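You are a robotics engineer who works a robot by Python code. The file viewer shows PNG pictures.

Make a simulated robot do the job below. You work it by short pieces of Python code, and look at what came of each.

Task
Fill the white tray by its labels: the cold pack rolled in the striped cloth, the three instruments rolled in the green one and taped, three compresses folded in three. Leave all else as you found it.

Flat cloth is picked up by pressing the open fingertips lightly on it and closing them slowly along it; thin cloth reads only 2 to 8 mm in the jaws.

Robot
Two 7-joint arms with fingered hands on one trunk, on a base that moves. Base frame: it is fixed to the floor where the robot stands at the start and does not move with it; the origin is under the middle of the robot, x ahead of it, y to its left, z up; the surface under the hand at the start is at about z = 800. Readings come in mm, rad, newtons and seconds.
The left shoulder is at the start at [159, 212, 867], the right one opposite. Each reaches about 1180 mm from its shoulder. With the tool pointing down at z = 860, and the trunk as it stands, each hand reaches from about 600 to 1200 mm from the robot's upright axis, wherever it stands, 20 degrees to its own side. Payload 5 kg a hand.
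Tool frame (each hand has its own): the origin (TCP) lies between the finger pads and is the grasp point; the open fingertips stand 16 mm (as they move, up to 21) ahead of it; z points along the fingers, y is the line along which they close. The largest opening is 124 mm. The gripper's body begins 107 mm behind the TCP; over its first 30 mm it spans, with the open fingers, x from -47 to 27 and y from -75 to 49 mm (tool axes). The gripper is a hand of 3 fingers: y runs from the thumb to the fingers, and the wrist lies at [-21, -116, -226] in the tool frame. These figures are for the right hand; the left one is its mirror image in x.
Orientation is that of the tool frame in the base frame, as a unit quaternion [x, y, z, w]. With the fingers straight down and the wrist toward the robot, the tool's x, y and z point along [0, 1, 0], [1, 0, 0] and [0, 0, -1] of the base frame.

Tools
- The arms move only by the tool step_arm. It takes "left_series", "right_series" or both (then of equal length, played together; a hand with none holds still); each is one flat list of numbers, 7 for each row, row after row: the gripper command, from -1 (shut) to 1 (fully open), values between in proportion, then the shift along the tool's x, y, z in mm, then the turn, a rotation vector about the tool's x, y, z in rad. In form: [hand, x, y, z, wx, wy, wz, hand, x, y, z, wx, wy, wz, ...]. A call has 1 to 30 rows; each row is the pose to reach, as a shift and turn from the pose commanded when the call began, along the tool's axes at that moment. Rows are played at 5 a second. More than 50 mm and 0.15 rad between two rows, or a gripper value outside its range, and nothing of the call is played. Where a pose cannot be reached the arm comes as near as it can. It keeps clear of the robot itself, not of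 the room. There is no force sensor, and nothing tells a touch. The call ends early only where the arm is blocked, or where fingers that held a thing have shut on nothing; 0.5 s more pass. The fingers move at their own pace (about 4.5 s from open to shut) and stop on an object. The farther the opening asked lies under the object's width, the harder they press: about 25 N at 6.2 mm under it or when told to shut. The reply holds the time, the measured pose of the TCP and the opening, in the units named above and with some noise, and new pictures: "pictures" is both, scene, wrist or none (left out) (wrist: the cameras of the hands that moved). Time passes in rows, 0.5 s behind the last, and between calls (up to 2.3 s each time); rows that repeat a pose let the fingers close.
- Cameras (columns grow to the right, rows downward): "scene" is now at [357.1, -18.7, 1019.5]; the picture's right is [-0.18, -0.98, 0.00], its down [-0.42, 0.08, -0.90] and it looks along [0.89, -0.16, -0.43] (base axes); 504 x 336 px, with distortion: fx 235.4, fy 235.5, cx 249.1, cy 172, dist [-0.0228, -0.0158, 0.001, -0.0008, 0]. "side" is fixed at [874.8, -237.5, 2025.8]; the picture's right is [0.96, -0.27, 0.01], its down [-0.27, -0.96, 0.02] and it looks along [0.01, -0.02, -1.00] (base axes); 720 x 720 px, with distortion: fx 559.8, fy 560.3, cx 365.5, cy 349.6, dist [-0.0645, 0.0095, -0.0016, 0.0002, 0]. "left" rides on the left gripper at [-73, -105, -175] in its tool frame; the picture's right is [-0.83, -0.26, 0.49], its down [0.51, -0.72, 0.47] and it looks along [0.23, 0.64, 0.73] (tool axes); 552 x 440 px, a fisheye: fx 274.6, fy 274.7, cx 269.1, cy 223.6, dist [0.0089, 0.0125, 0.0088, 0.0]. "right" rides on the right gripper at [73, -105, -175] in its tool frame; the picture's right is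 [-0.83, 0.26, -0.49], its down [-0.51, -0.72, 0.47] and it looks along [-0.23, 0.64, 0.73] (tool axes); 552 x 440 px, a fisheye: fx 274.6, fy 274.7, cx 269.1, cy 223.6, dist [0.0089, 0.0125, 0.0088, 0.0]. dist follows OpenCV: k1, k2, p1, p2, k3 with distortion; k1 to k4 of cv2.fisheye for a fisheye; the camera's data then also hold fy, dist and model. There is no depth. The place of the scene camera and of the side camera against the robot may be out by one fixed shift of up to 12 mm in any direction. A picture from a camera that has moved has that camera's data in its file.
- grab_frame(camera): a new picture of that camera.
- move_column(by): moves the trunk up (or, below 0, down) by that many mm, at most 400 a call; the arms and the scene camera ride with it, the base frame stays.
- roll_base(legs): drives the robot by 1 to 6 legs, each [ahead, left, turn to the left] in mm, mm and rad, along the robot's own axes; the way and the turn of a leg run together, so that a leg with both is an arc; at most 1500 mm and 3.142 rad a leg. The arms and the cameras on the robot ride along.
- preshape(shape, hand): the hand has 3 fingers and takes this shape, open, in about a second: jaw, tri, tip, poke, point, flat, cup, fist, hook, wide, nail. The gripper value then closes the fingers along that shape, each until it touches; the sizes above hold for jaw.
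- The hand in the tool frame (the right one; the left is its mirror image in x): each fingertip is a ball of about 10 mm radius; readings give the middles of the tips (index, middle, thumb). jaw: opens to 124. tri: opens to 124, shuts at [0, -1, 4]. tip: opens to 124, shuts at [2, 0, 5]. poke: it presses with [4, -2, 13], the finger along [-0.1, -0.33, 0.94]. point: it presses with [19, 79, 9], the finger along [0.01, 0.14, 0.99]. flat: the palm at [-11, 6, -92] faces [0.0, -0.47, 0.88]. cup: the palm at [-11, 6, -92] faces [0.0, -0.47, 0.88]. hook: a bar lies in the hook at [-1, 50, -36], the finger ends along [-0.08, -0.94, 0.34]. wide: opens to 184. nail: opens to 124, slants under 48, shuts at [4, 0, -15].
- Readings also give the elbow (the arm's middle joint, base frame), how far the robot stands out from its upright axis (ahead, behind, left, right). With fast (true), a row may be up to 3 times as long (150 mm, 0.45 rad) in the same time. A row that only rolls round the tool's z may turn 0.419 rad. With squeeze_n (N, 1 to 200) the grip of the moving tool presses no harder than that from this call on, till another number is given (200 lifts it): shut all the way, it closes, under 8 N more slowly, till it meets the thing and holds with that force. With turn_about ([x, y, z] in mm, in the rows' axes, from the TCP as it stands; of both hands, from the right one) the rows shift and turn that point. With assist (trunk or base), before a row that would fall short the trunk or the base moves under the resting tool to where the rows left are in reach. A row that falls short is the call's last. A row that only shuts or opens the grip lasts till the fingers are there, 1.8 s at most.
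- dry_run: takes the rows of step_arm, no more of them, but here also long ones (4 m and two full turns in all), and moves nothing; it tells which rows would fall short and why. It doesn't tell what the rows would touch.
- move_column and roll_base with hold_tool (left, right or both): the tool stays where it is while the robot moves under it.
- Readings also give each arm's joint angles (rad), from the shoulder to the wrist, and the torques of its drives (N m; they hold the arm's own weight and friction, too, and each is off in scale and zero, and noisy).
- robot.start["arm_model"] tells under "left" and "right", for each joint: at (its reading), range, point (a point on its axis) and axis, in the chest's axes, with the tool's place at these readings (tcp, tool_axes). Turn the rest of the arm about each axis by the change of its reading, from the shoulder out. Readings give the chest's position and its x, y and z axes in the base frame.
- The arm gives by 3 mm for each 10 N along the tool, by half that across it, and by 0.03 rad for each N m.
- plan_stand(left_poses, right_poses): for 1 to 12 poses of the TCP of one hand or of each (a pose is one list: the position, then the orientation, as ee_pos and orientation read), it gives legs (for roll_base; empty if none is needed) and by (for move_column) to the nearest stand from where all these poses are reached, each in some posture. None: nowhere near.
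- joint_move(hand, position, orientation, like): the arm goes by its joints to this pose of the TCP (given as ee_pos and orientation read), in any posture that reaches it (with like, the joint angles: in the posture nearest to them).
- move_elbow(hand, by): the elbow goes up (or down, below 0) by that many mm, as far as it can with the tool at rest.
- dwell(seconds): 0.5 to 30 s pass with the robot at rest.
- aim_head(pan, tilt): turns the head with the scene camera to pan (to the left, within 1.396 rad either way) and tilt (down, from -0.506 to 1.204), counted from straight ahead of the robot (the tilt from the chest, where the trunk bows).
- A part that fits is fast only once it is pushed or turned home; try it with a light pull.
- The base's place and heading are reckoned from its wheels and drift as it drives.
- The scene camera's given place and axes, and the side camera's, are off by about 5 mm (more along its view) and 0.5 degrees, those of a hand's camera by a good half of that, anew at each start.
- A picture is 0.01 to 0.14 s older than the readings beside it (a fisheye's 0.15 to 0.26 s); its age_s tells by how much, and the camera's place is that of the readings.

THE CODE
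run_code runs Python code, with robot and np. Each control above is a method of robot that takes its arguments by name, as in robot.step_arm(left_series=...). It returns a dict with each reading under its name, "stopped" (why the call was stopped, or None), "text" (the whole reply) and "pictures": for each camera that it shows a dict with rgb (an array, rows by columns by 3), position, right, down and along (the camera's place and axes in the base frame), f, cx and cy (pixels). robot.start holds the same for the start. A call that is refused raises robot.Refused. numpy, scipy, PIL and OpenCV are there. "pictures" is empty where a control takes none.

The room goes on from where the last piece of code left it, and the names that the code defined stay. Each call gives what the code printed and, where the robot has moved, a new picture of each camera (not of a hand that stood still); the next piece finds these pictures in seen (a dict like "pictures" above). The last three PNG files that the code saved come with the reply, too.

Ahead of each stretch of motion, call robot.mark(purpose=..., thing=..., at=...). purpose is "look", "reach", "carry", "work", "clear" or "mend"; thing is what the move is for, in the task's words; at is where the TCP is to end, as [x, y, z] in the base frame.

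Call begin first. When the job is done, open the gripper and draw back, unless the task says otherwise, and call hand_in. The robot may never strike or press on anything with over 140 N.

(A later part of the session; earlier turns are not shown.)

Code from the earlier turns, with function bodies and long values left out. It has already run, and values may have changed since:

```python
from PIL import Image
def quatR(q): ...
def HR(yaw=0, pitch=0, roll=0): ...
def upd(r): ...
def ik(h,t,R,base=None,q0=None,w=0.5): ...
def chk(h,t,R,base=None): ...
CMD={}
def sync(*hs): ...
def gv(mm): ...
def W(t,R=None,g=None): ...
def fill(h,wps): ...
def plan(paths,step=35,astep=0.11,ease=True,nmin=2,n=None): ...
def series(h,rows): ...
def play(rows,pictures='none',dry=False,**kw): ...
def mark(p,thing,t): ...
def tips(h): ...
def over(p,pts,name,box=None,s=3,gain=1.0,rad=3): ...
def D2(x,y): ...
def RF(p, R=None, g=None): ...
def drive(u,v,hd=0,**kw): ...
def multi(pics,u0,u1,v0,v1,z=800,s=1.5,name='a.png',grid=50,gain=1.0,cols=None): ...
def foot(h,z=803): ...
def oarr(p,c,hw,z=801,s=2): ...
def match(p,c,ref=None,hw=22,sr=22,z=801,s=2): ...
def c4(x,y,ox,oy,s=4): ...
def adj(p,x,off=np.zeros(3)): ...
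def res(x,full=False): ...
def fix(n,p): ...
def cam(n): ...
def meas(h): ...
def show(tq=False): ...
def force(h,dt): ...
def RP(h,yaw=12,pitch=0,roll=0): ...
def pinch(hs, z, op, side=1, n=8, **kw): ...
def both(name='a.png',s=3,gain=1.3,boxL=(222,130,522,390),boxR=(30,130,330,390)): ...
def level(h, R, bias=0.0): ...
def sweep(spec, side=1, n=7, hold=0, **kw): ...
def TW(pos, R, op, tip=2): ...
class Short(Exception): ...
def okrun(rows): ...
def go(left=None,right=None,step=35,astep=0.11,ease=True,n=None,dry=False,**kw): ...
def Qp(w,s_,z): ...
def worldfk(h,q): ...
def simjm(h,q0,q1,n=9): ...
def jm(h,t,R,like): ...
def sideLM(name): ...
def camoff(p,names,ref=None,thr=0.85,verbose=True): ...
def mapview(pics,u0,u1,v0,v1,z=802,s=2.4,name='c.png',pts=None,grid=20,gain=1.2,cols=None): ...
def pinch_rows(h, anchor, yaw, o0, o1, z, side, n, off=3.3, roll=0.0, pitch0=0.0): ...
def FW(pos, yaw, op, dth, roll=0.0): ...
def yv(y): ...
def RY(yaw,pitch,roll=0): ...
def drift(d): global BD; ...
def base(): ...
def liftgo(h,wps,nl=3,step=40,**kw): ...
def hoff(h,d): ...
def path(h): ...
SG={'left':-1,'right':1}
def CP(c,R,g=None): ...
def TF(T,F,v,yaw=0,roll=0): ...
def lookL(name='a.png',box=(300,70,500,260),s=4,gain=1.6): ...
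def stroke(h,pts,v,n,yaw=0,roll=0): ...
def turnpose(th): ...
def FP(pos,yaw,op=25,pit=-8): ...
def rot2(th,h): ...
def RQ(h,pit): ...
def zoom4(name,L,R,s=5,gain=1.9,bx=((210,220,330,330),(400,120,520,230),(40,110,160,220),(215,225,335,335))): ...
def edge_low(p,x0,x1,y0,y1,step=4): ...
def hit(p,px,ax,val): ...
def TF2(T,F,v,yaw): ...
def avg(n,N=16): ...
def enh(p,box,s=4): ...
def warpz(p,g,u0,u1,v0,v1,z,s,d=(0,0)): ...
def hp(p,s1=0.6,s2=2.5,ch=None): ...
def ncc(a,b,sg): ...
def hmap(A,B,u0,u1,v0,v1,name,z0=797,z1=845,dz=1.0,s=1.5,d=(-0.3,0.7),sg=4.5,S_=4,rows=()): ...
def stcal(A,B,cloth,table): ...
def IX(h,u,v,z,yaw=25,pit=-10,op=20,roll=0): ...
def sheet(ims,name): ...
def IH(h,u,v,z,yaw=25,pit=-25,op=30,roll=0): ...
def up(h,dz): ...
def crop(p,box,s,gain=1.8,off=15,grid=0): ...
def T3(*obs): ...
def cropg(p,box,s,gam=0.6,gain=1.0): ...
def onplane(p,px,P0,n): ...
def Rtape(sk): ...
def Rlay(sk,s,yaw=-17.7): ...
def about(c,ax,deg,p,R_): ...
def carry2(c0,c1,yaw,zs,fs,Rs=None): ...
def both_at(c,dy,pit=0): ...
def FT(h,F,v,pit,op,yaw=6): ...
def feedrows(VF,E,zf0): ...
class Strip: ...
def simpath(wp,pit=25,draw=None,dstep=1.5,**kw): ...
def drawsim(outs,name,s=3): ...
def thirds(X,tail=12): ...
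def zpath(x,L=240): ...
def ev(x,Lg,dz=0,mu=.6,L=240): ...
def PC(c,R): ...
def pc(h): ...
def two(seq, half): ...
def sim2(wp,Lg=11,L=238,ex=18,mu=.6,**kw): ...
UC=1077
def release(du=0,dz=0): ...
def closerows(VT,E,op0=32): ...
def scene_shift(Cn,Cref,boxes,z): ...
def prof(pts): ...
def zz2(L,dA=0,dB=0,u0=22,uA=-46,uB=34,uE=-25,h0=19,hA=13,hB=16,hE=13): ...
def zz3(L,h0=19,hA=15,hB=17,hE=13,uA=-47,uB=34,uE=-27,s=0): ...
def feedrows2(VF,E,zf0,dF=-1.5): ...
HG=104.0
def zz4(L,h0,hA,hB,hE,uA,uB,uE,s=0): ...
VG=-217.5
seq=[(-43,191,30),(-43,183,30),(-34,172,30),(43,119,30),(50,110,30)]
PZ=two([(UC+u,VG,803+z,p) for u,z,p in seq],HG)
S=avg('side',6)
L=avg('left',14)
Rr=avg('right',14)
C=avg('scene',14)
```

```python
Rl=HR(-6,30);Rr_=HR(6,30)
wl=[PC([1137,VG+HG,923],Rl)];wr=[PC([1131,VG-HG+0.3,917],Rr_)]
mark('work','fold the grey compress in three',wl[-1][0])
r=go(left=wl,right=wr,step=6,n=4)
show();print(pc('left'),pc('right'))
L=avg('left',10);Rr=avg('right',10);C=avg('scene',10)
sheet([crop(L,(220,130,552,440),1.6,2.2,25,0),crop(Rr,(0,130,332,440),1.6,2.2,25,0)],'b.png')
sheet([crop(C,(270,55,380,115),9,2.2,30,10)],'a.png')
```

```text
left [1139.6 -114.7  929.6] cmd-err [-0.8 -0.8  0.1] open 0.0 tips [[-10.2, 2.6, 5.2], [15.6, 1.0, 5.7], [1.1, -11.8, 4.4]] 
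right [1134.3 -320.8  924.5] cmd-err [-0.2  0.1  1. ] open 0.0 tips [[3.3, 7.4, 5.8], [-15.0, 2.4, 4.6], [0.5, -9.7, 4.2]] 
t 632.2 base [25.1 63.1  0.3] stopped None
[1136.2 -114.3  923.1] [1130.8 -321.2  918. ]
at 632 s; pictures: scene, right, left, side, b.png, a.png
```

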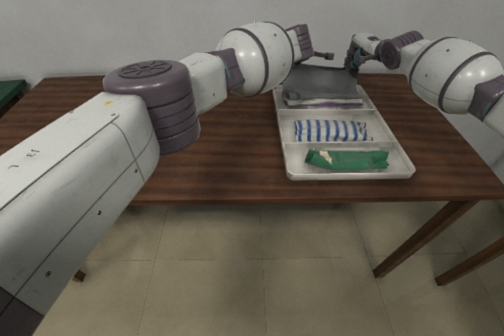

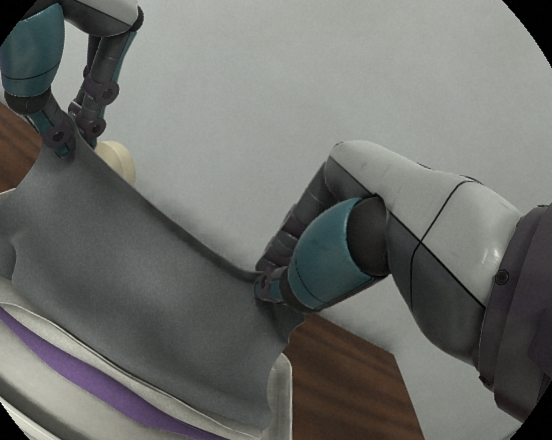

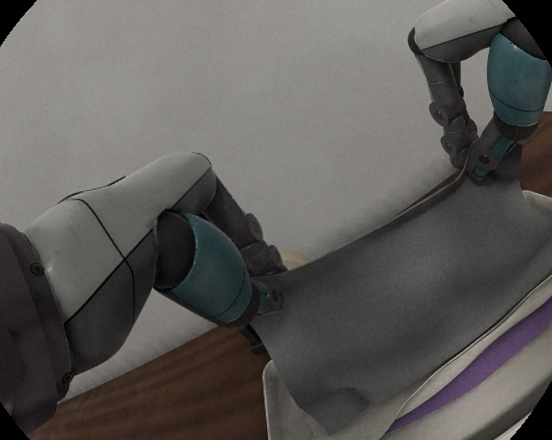

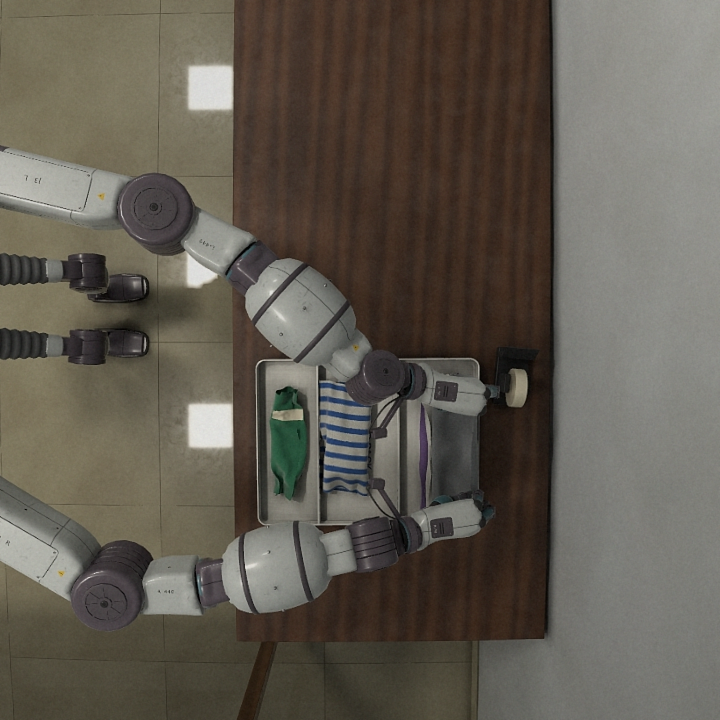

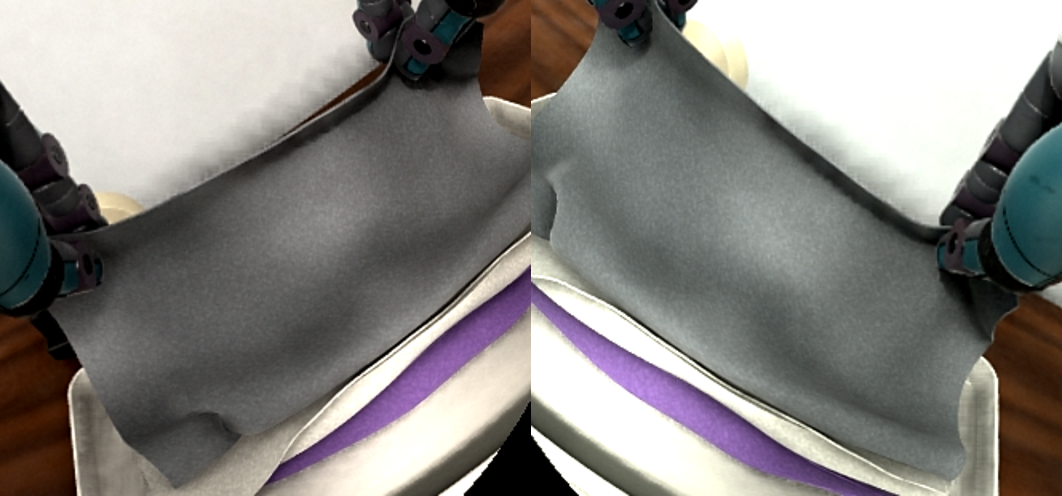

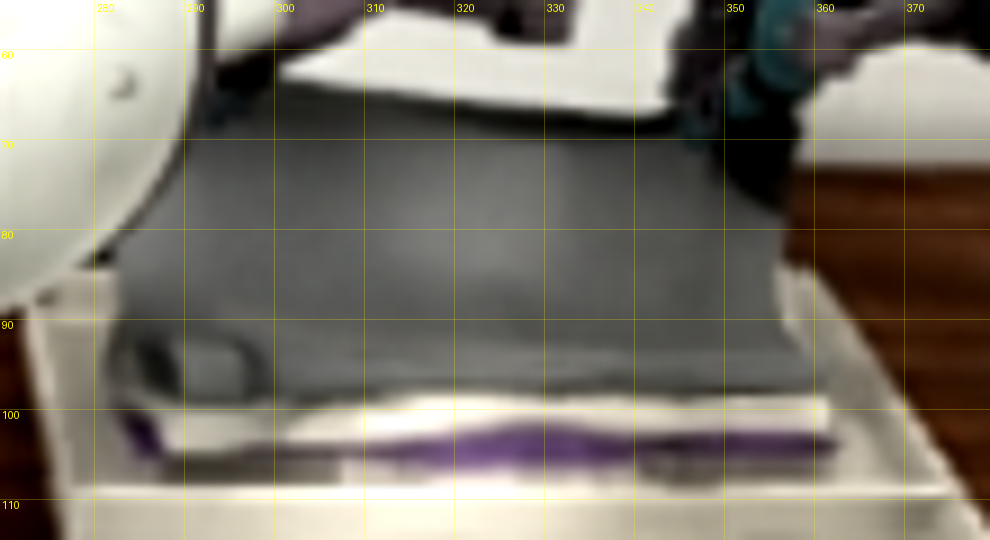

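```python
wl=[PC([UC+u,VG+HG,z],HR(-6,p)) for u,z,p in[(50,906,31),(4,873,34),(-14,862,36)]]
wr=[PC([UC+u,VG-HG,z],HR(6,p)) for u,z,p in[(47,903,31),(3,871,34),(-14,860,36)]]
mark('work','fold the grey compress in three',wr[-1][0])
r=go(left=wl,right=wr,step=10)
show();print(pc('left'),pc('right'));print(tips('left'),tips('right'))
L=avg('left',8);Rr=avg('right',8);C=avg('scene',6);S=avg('side',6)
mapview([S],1010,1170,-400,-60,z=845,s=3,name='a.png',cols=1,grid=10,gain=1.6)
sheet([crop(L,(220,110,552,390),1.6,2.0,20,0),crop(Rr,(0,110,332,390),1.6,2.0,20,0)],'b.png')
```

```text
left [1065.3 -113.9  868.3] cmd-err [-0.5 -0.1 -0.5] open 0.0 tips [[-10.2, 2.6, 5.2], [15.6, 1.0, 5.7], [1.1, -11.8, 4.4]] 
right [1066.  -321.9  868.7] cmd-err [ 0.2 -0.7  1.9] open 0.0 tips [[3.3, 7.4, 5.8], [-15.0, 2.4, 4.6], [0.5, -9.7, 4.2]] 
t 635.2 base [25.1 63.1  0.3] stopped None
[1062.5 -113.6  861.5] [1063.2 -322.2  861.9]
[[1069.4 -124.6  865.6]
 [1071.1  -98.8  864.2]
 [1058.5 -112.1  857.9]] [[1075.  -317.7  868.4]
 [1072.2 -336.4  866.5]
 [1060.6 -322.   859.6]]
at 635 s; pictures: scene, right, left, side, a.png, b.png
```

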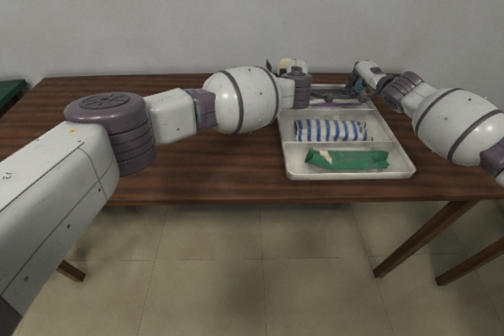

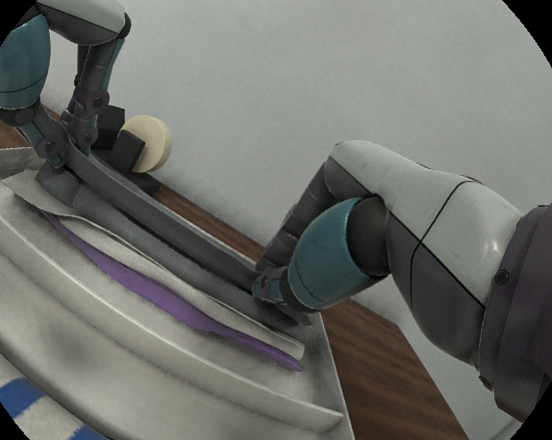

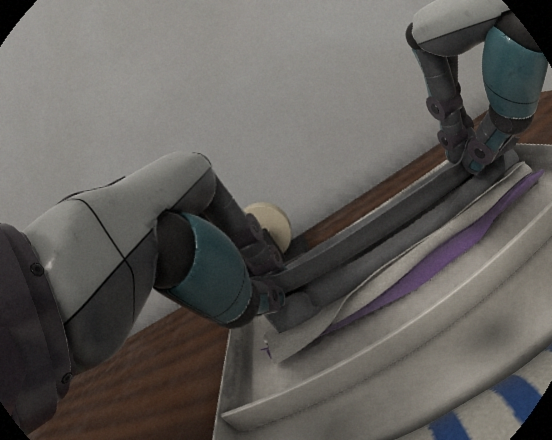

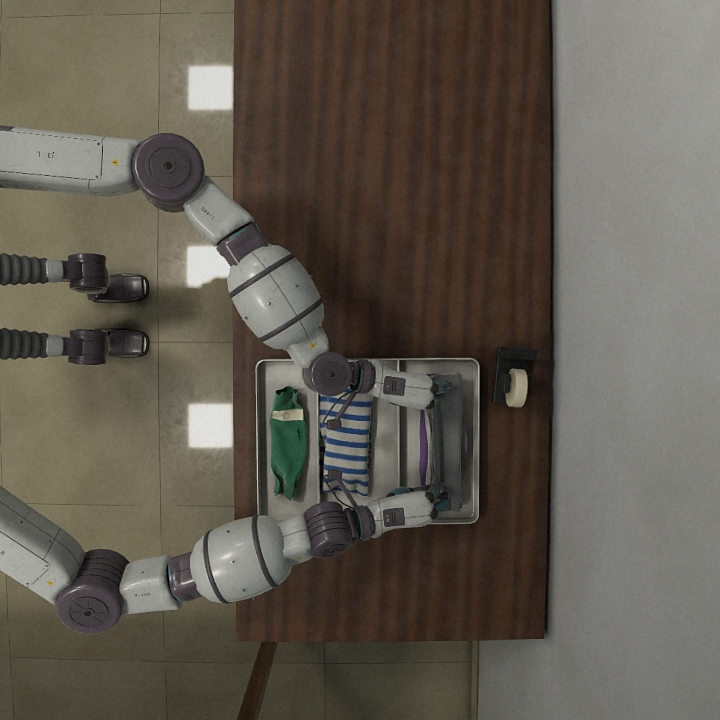

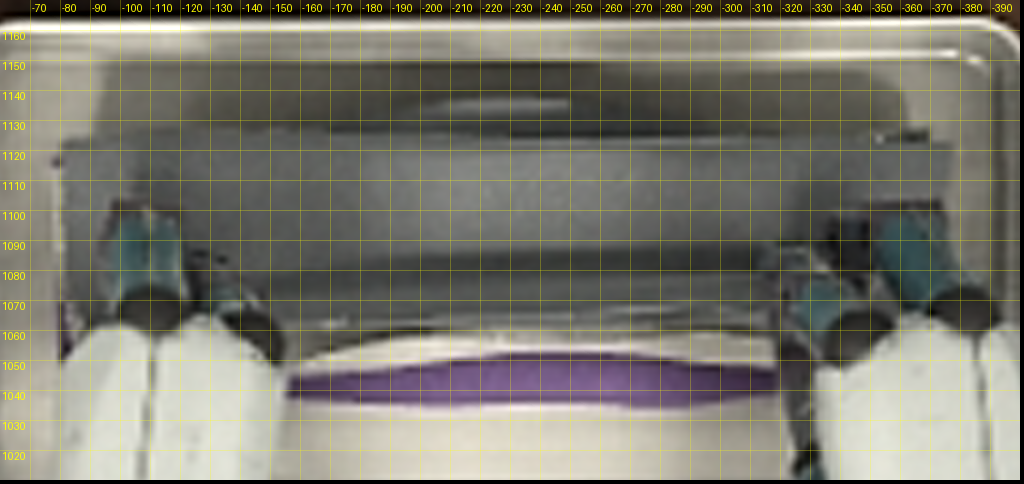

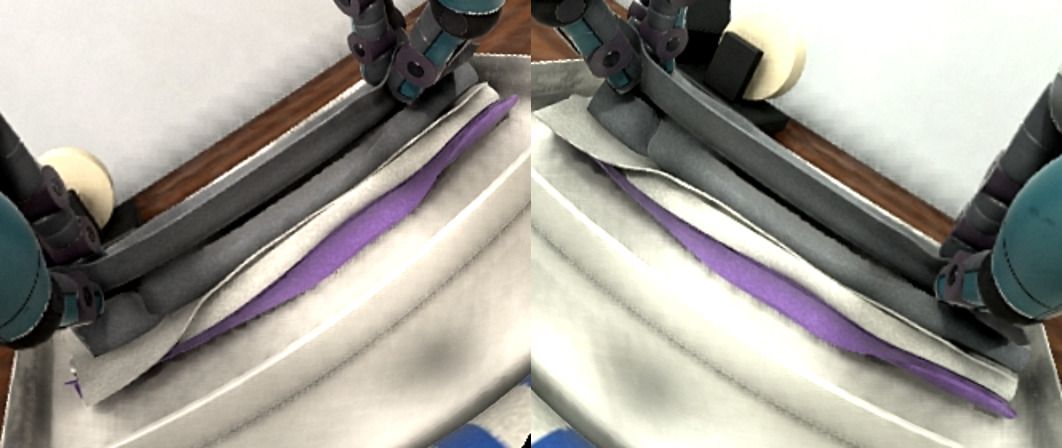

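```python
rows={}
for h in('left','right'):
    p,R_=CMD[h];T=p+R_@np.array([0,-12.,3.])
    seq=[((1,0.5),10),((1,0.5),18),((1,0.5),24),((0,0.5),28),((-1,0.5),30),((-4,0.5),32),((-10,1),34),((-18,2),36),((-26,5),38),((-32,13),40),((-37,26),42)]
    ops=[2,6,11,16,21,26,31,35,38,40,42]
    rows[h]=[(TW(T+[a,0,b],R_,o2,2)[0],R_,gv(op)) for ((a,b),op),o2 in zip(seq,ops)]
print(okrun(rows))
mark('clear','grey compress',rows['right'][-1][0])
r=play(rows)
show()
L=avg('left',8);Rr=avg('right',8);S=avg('side',6);C=avg('scene',6)
mapview([S],1010,1170,-400,-60,z=845,s=3,name='a.png',cols=1,grid=10,gain=1.6)
sheet([crop(L,(220,110,552,390),1.6,2.0,20,0),crop(Rr,(0,110,332,390),1.6,2.0,20,0)],'b.png')
```

```text
(True, 'every row is in reach')
left [1043.  -115.7  905.9] cmd-err [-1.1 -0.3 -0.1] open 41.0 tips [[-9.7, 29.5, 5.6], [15.4, 30.3, 5.2], [-0.2, -32.1, 4.0]] 
right [1044.2 -319.   905.4] cmd-err [0.2 0.6 1.4] open 42.2 tips [[8.7, 30.4, 6.0], [-16.1, 31.3, 5.0], [-0.3, -30.9, 3.3]] 
t 638.6 base [25.1 63.1  0.3] stopped None
at 639 s; pictures: scene, right, left, side, a.png, b.png
```

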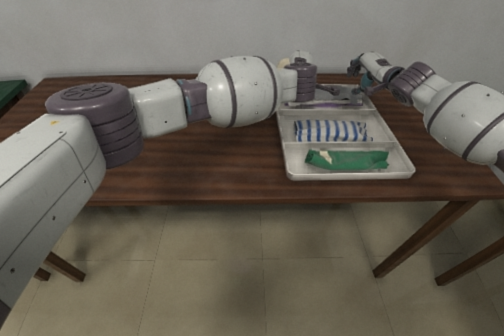

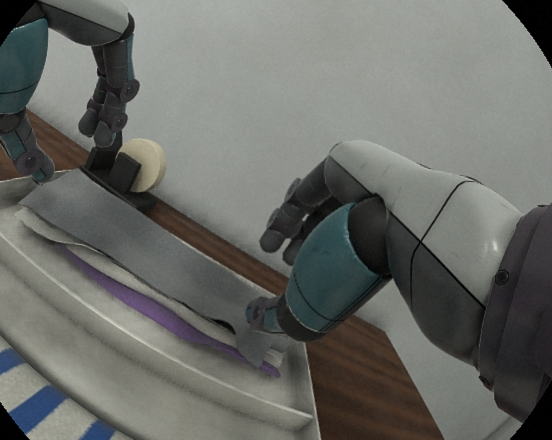

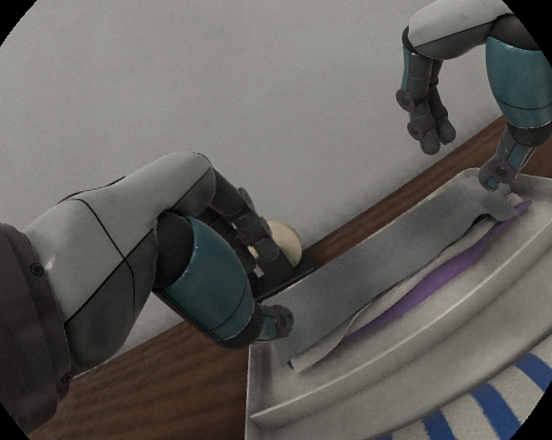

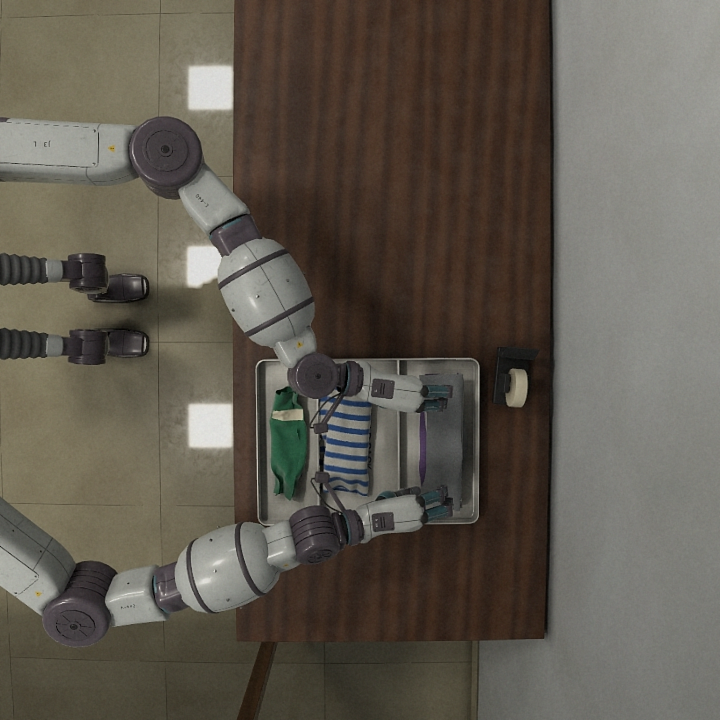

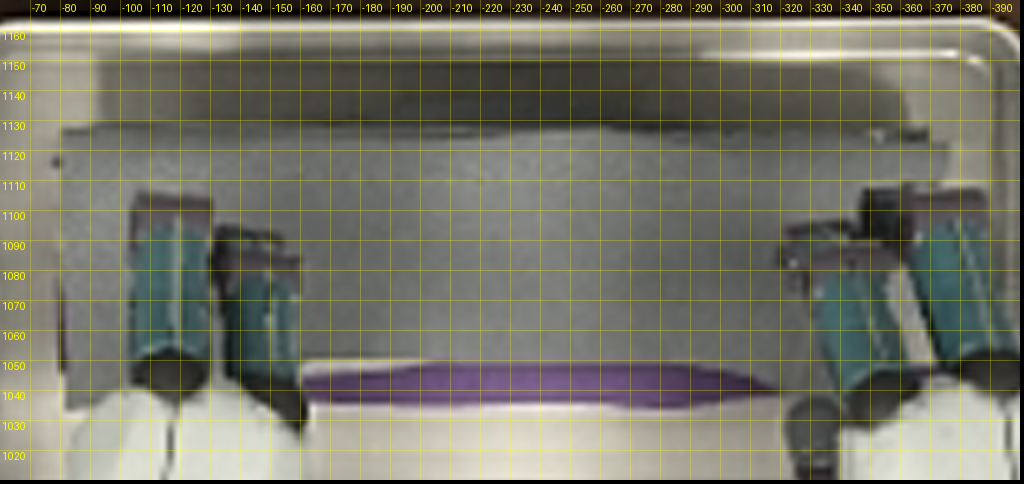

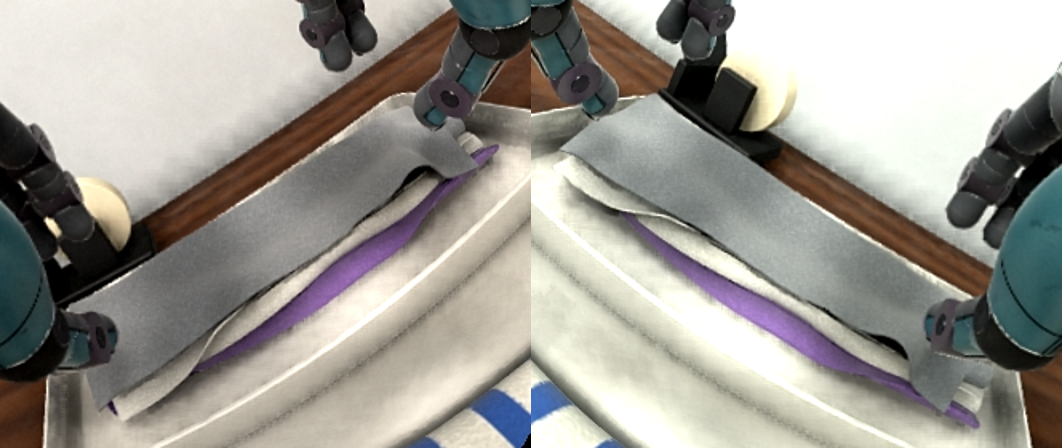

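```python
L=avg('left',14);Rr=avg('right',14);C=avg('scene',12)
sheet([crop(L,(420,150,552,260),7.5,2.2,25,10)],'a.png')
sheet([crop(Rr,(170,260,320,400),6,2.2,25,10)],'b.png')
sheet([crop(C,(270,70,380,115),9,1.8,20,10)],'c.png')
print(T3((L,(519,216)),(Rr,(259,367))))
```

```text
(array([1057.2, -371.6,  800. ]), [[-0.9, -1.2], [-0.8, 1.4]])
at 639 s; pictures: a.png, b.png, c.png
```

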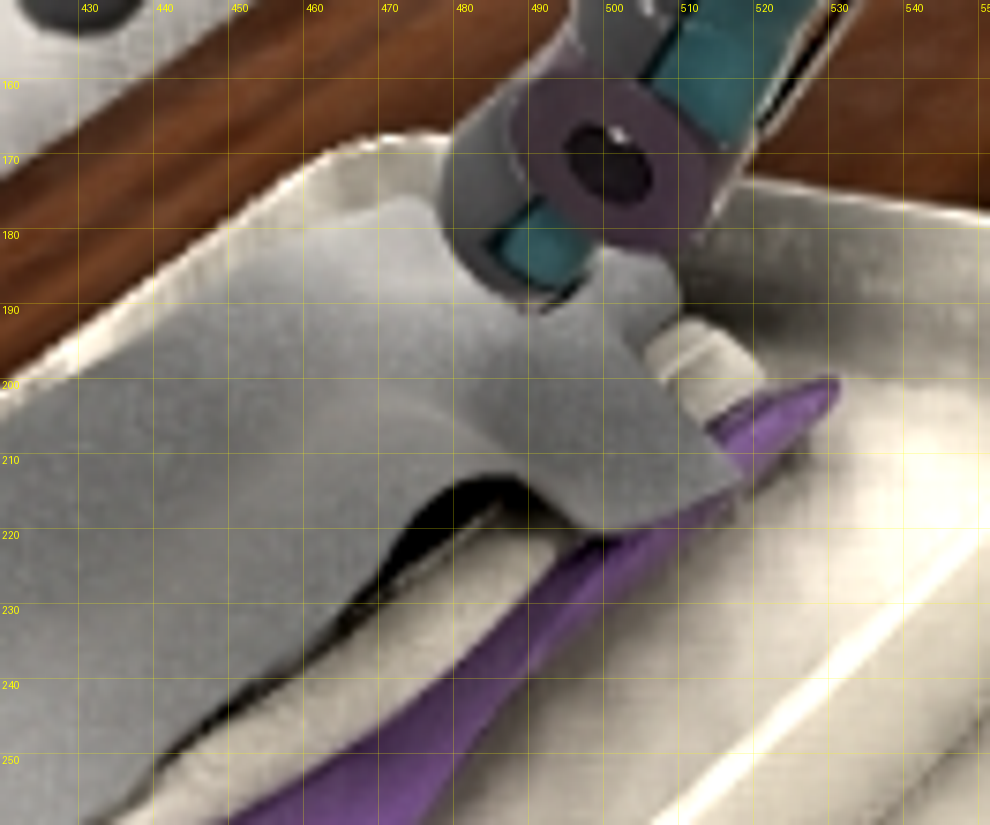

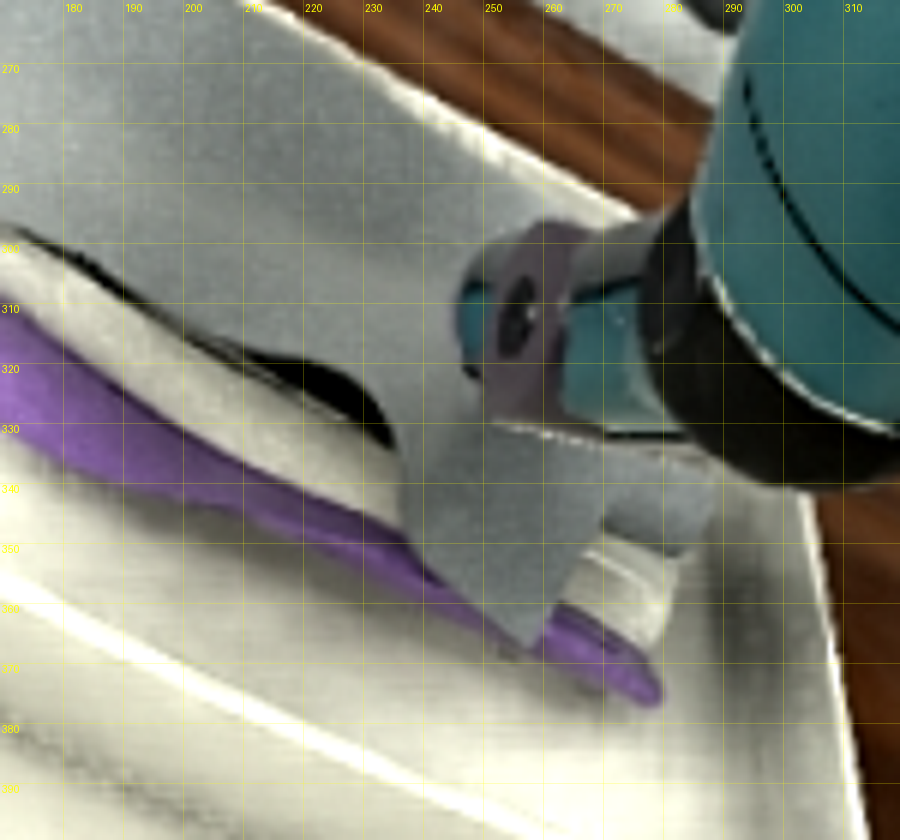

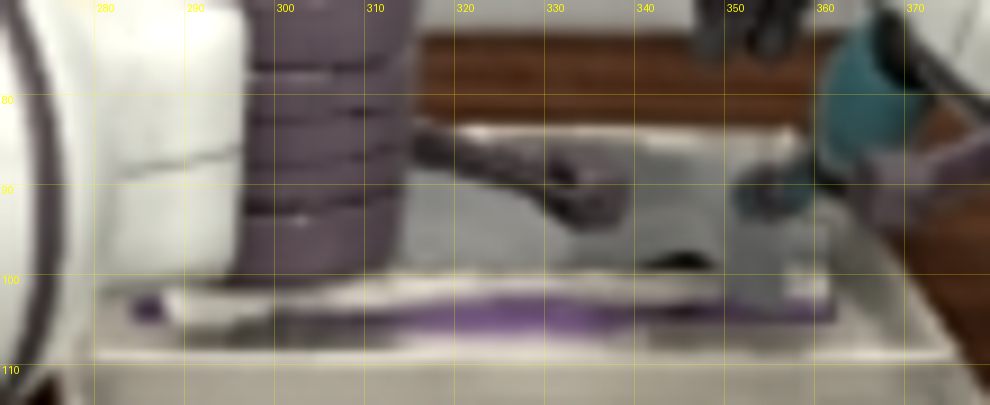

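```python
HV={h:[W(CMD[h][0]+[-25,15,50],HR(6*SG[h],32),gv(50)),W([860,-90-SG[h]*115,1030],HR(6*SG[h],22),gv(70)),W([700,60-SG[h]*150,1050],HR(6*SG[h],15),gv(90))] for h in('left','right')}
print(go(left=HV['left'],right=HV['right'],step=40,astep=0.12,dry=True))
mark('clear','white tray',HV['right'][-1][0])
r=go(left=HV['left'],right=HV['right'],step=40,astep=0.12)
show()
L=avg('left',8);Rr=avg('right',8);S=avg('side',12);C=avg('scene',12)
mapview([S],660,1200,-440,-20,z=835,s=1.9,name='a.png',cols=1,grid=20,gain=1.5)
sheet([crop(C,(260,55,430,190),6,1.5,10,0)],'b.png')
```

```text
dry 15 every row is in reach
True
left [ 699.7  210.3 1050. ] cmd-err [-0.3  0.3  0. ] open 90.4 tips [[-7.7, 53.6, 4.7], [16.5, 53.7, 5.1], [0.2, -54.5, 4.1]] 
right [ 699.5  -90.2 1050.7] cmd-err [-0.5 -0.2  0.7] open 88.2 tips [[7.7, 53.4, 4.7], [-15.8, 54.6, 5.6], [0.2, -57.4, 3.2]] 
t 642.2 base [25.2 63.   0.3] stopped None
at 642 s; pictures: scene, right, left, side, a.png, b.png
```

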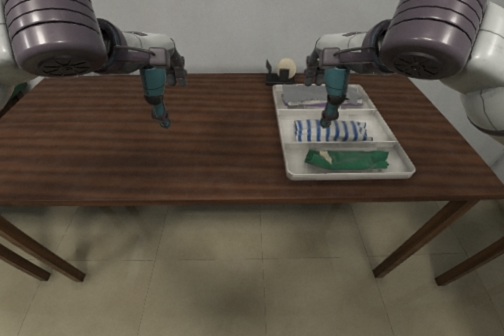

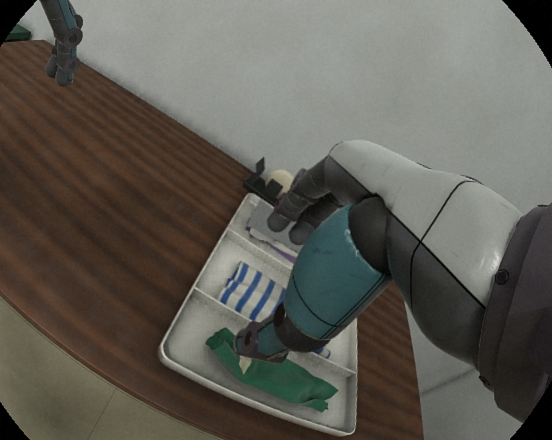

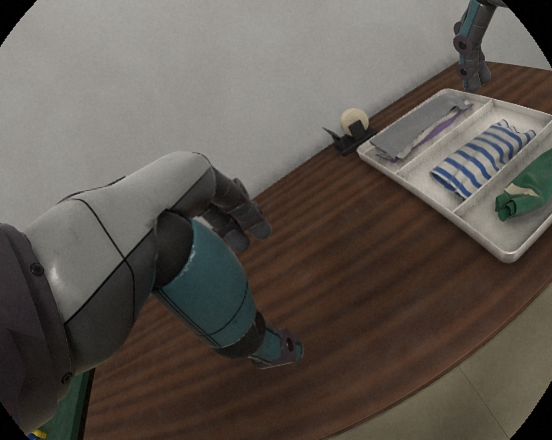

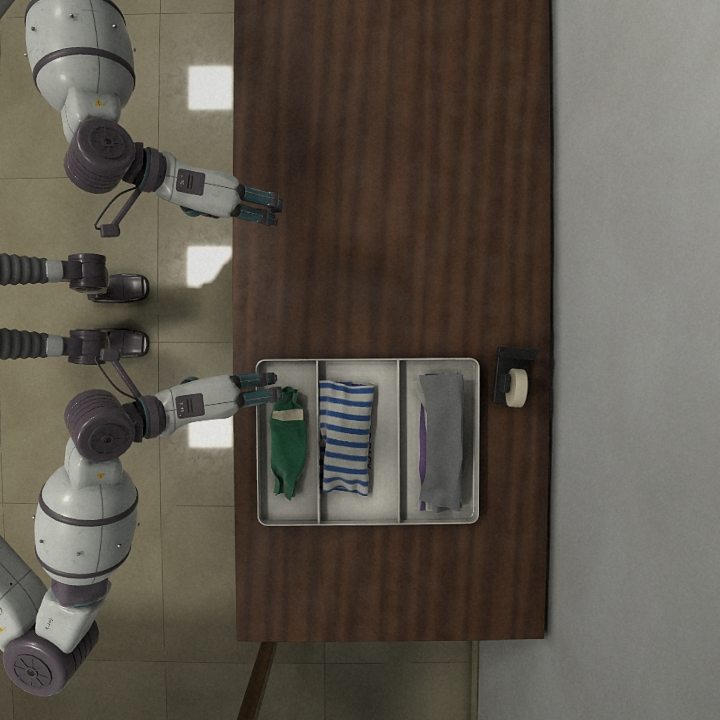

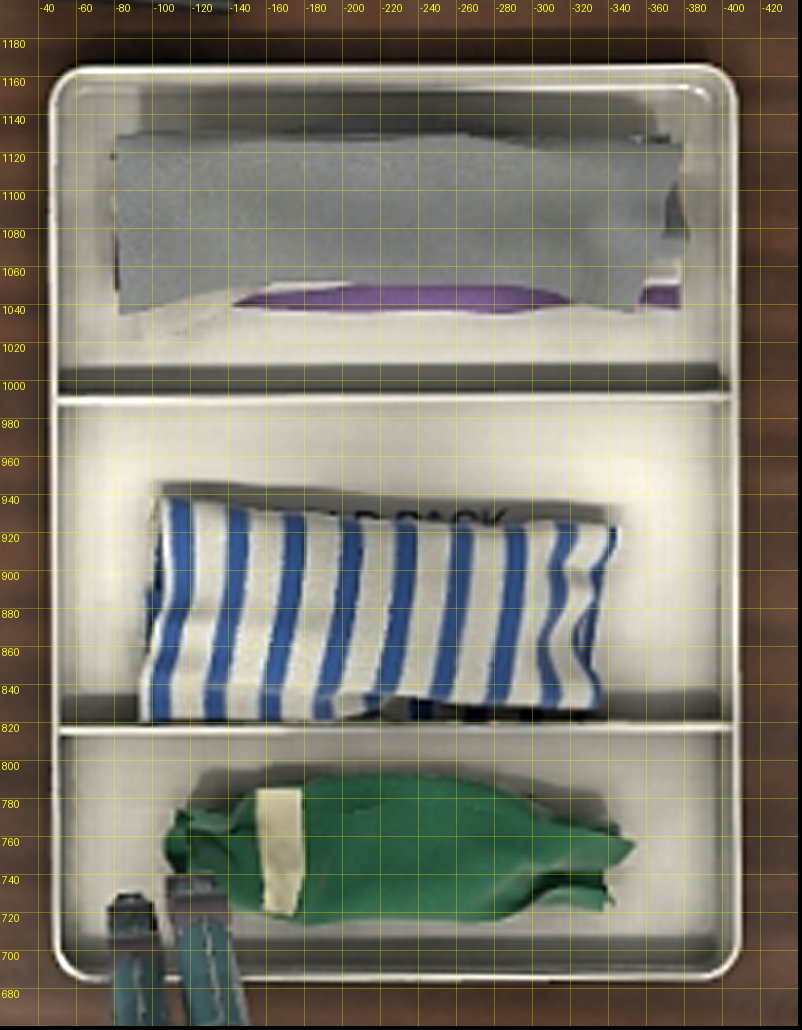

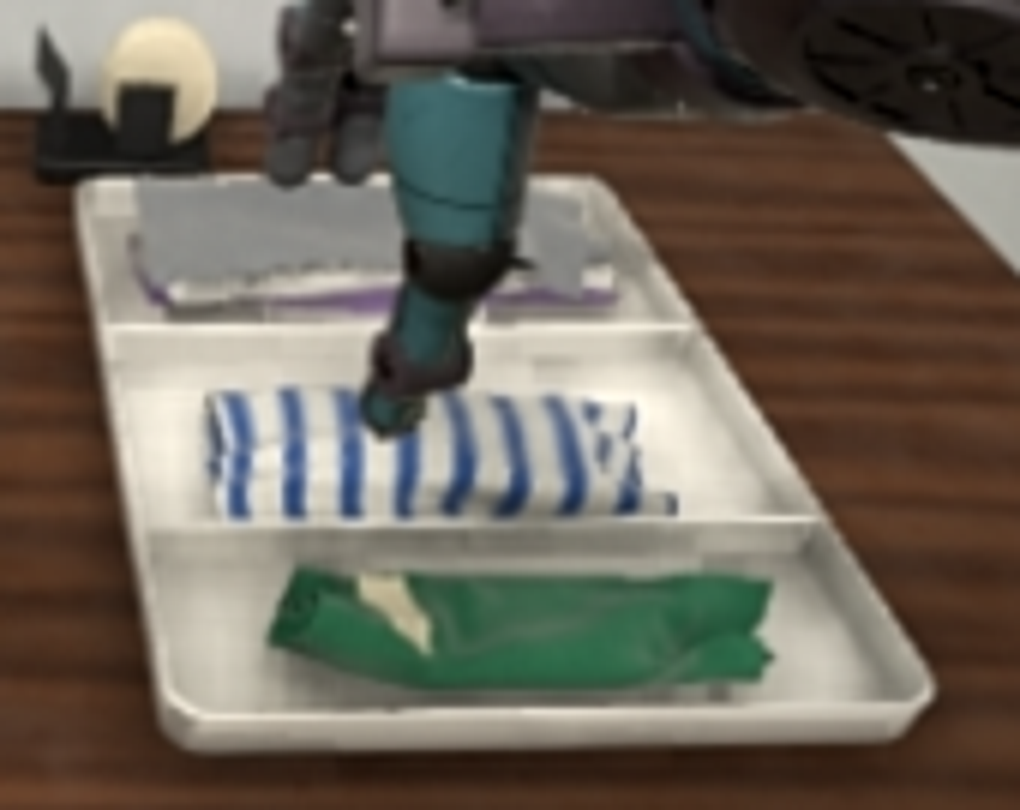

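```python
S_a=S
r=upd(robot.dwell(seconds=10))
S_b=avg('side',12);L=avg('left',12)
mapview([S_a,S_b],1000,1180,-410,-50,z=845,s=2.6,name='a.png',cols=1,grid=20,gain=1.6)
s0=Image.fromarray(robot.start['pictures']['side']['rgb']).crop((200,0,580,660));s1=Image.fromarray(np.clip(S_b['rgb'],0,255).astype(np.uint8)).crop((200,0,580,660))
sheet([s0.resize((532,924)),s1.resize((532,924))],'b.png')
sheet([crop(L,(350,70,552,270),5,1.6,15,0)],'c.png')
```

```text
at 652 s; pictures: scene, side, a.png, b.png, c.png
```

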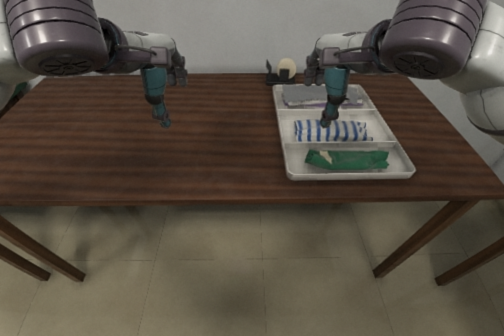

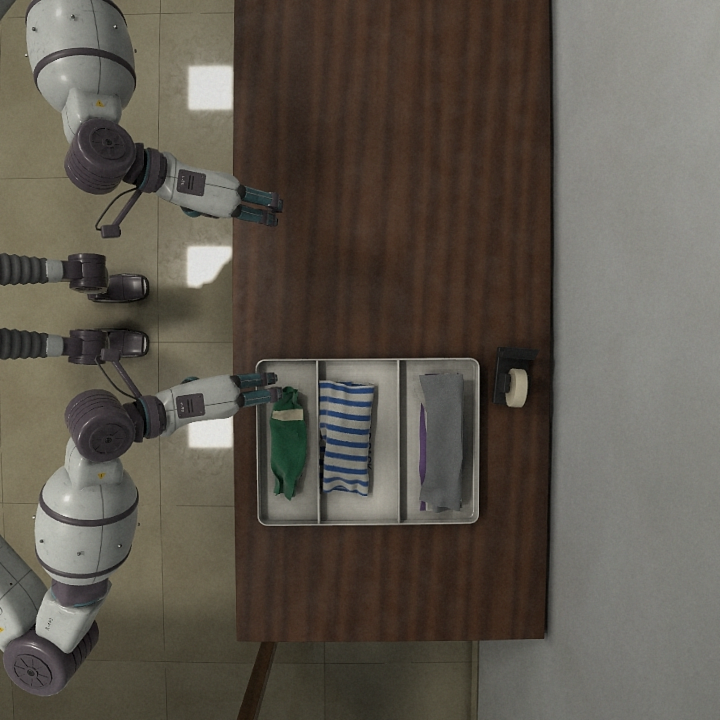

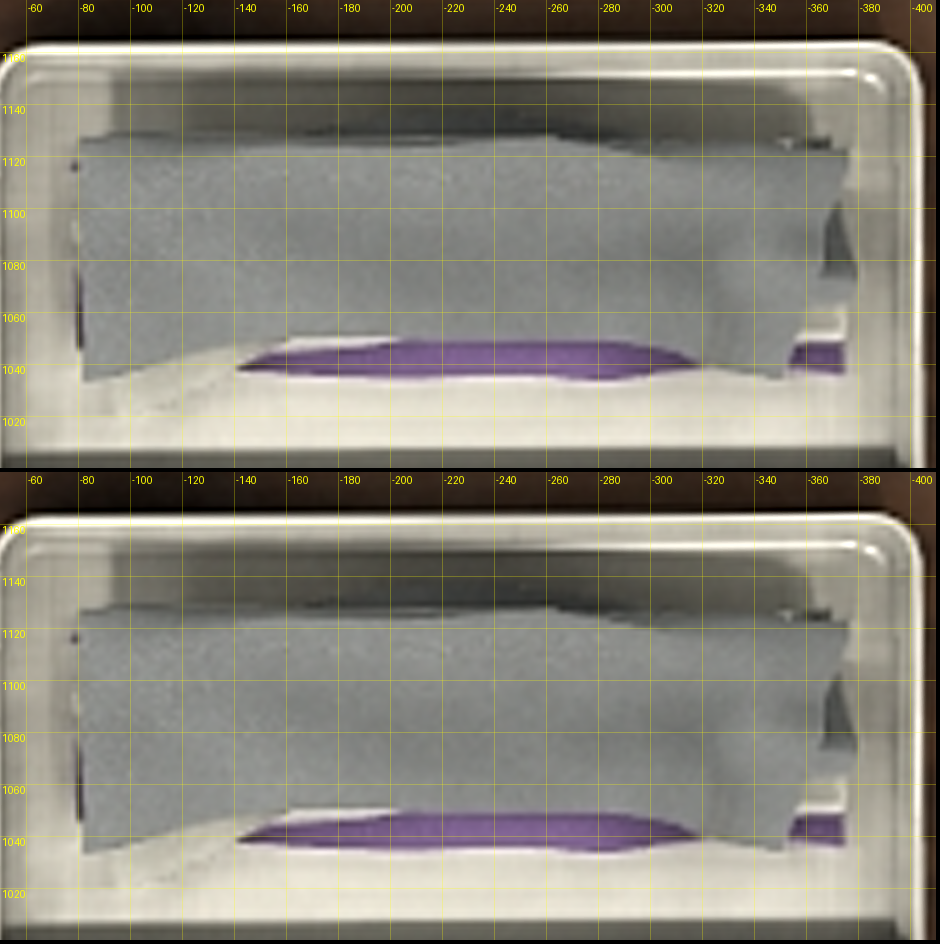

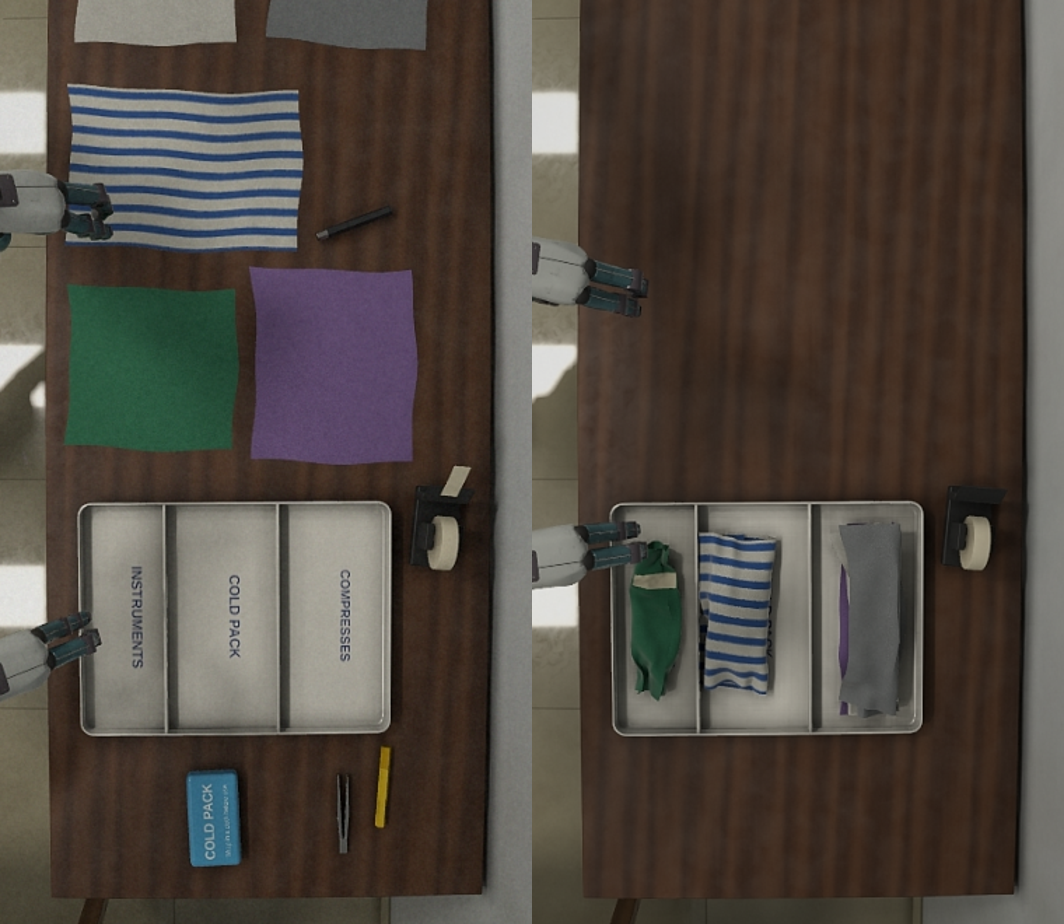

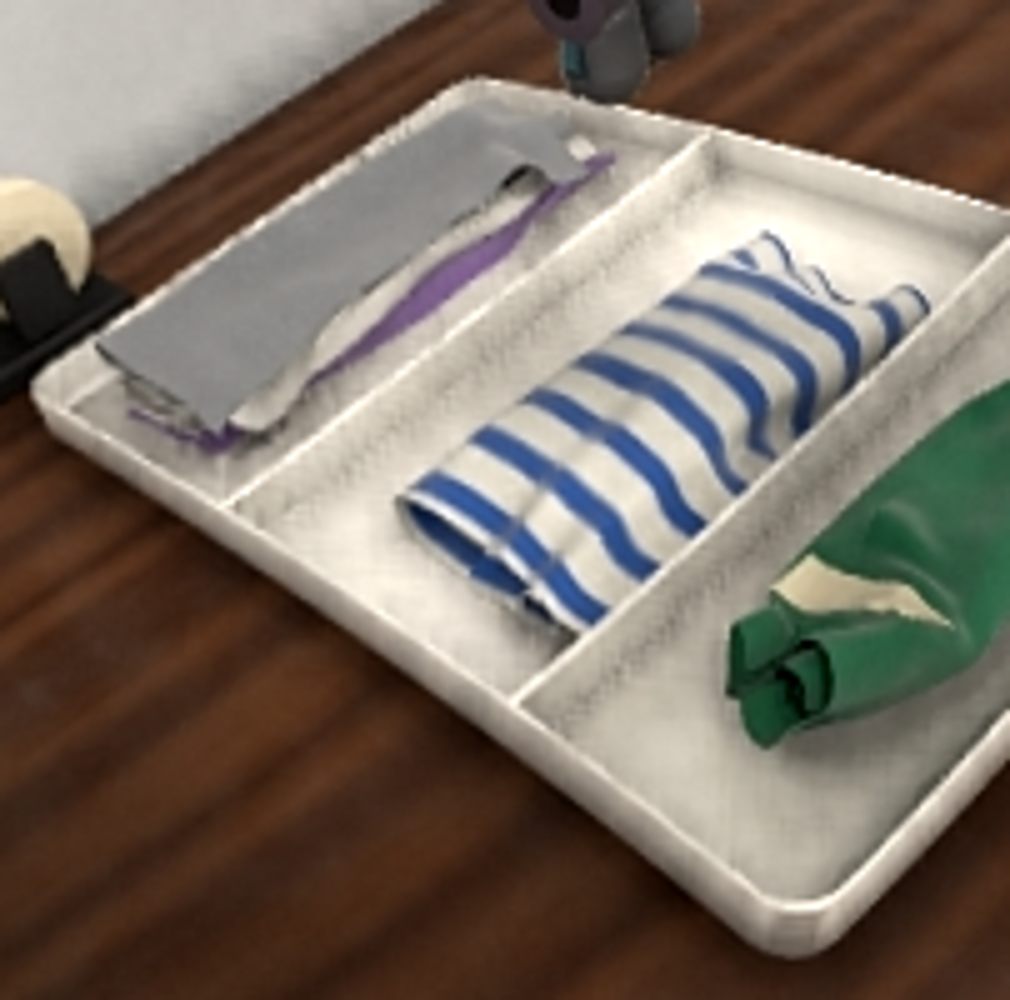

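Request:
hand_in()

```text
Handed in.
```

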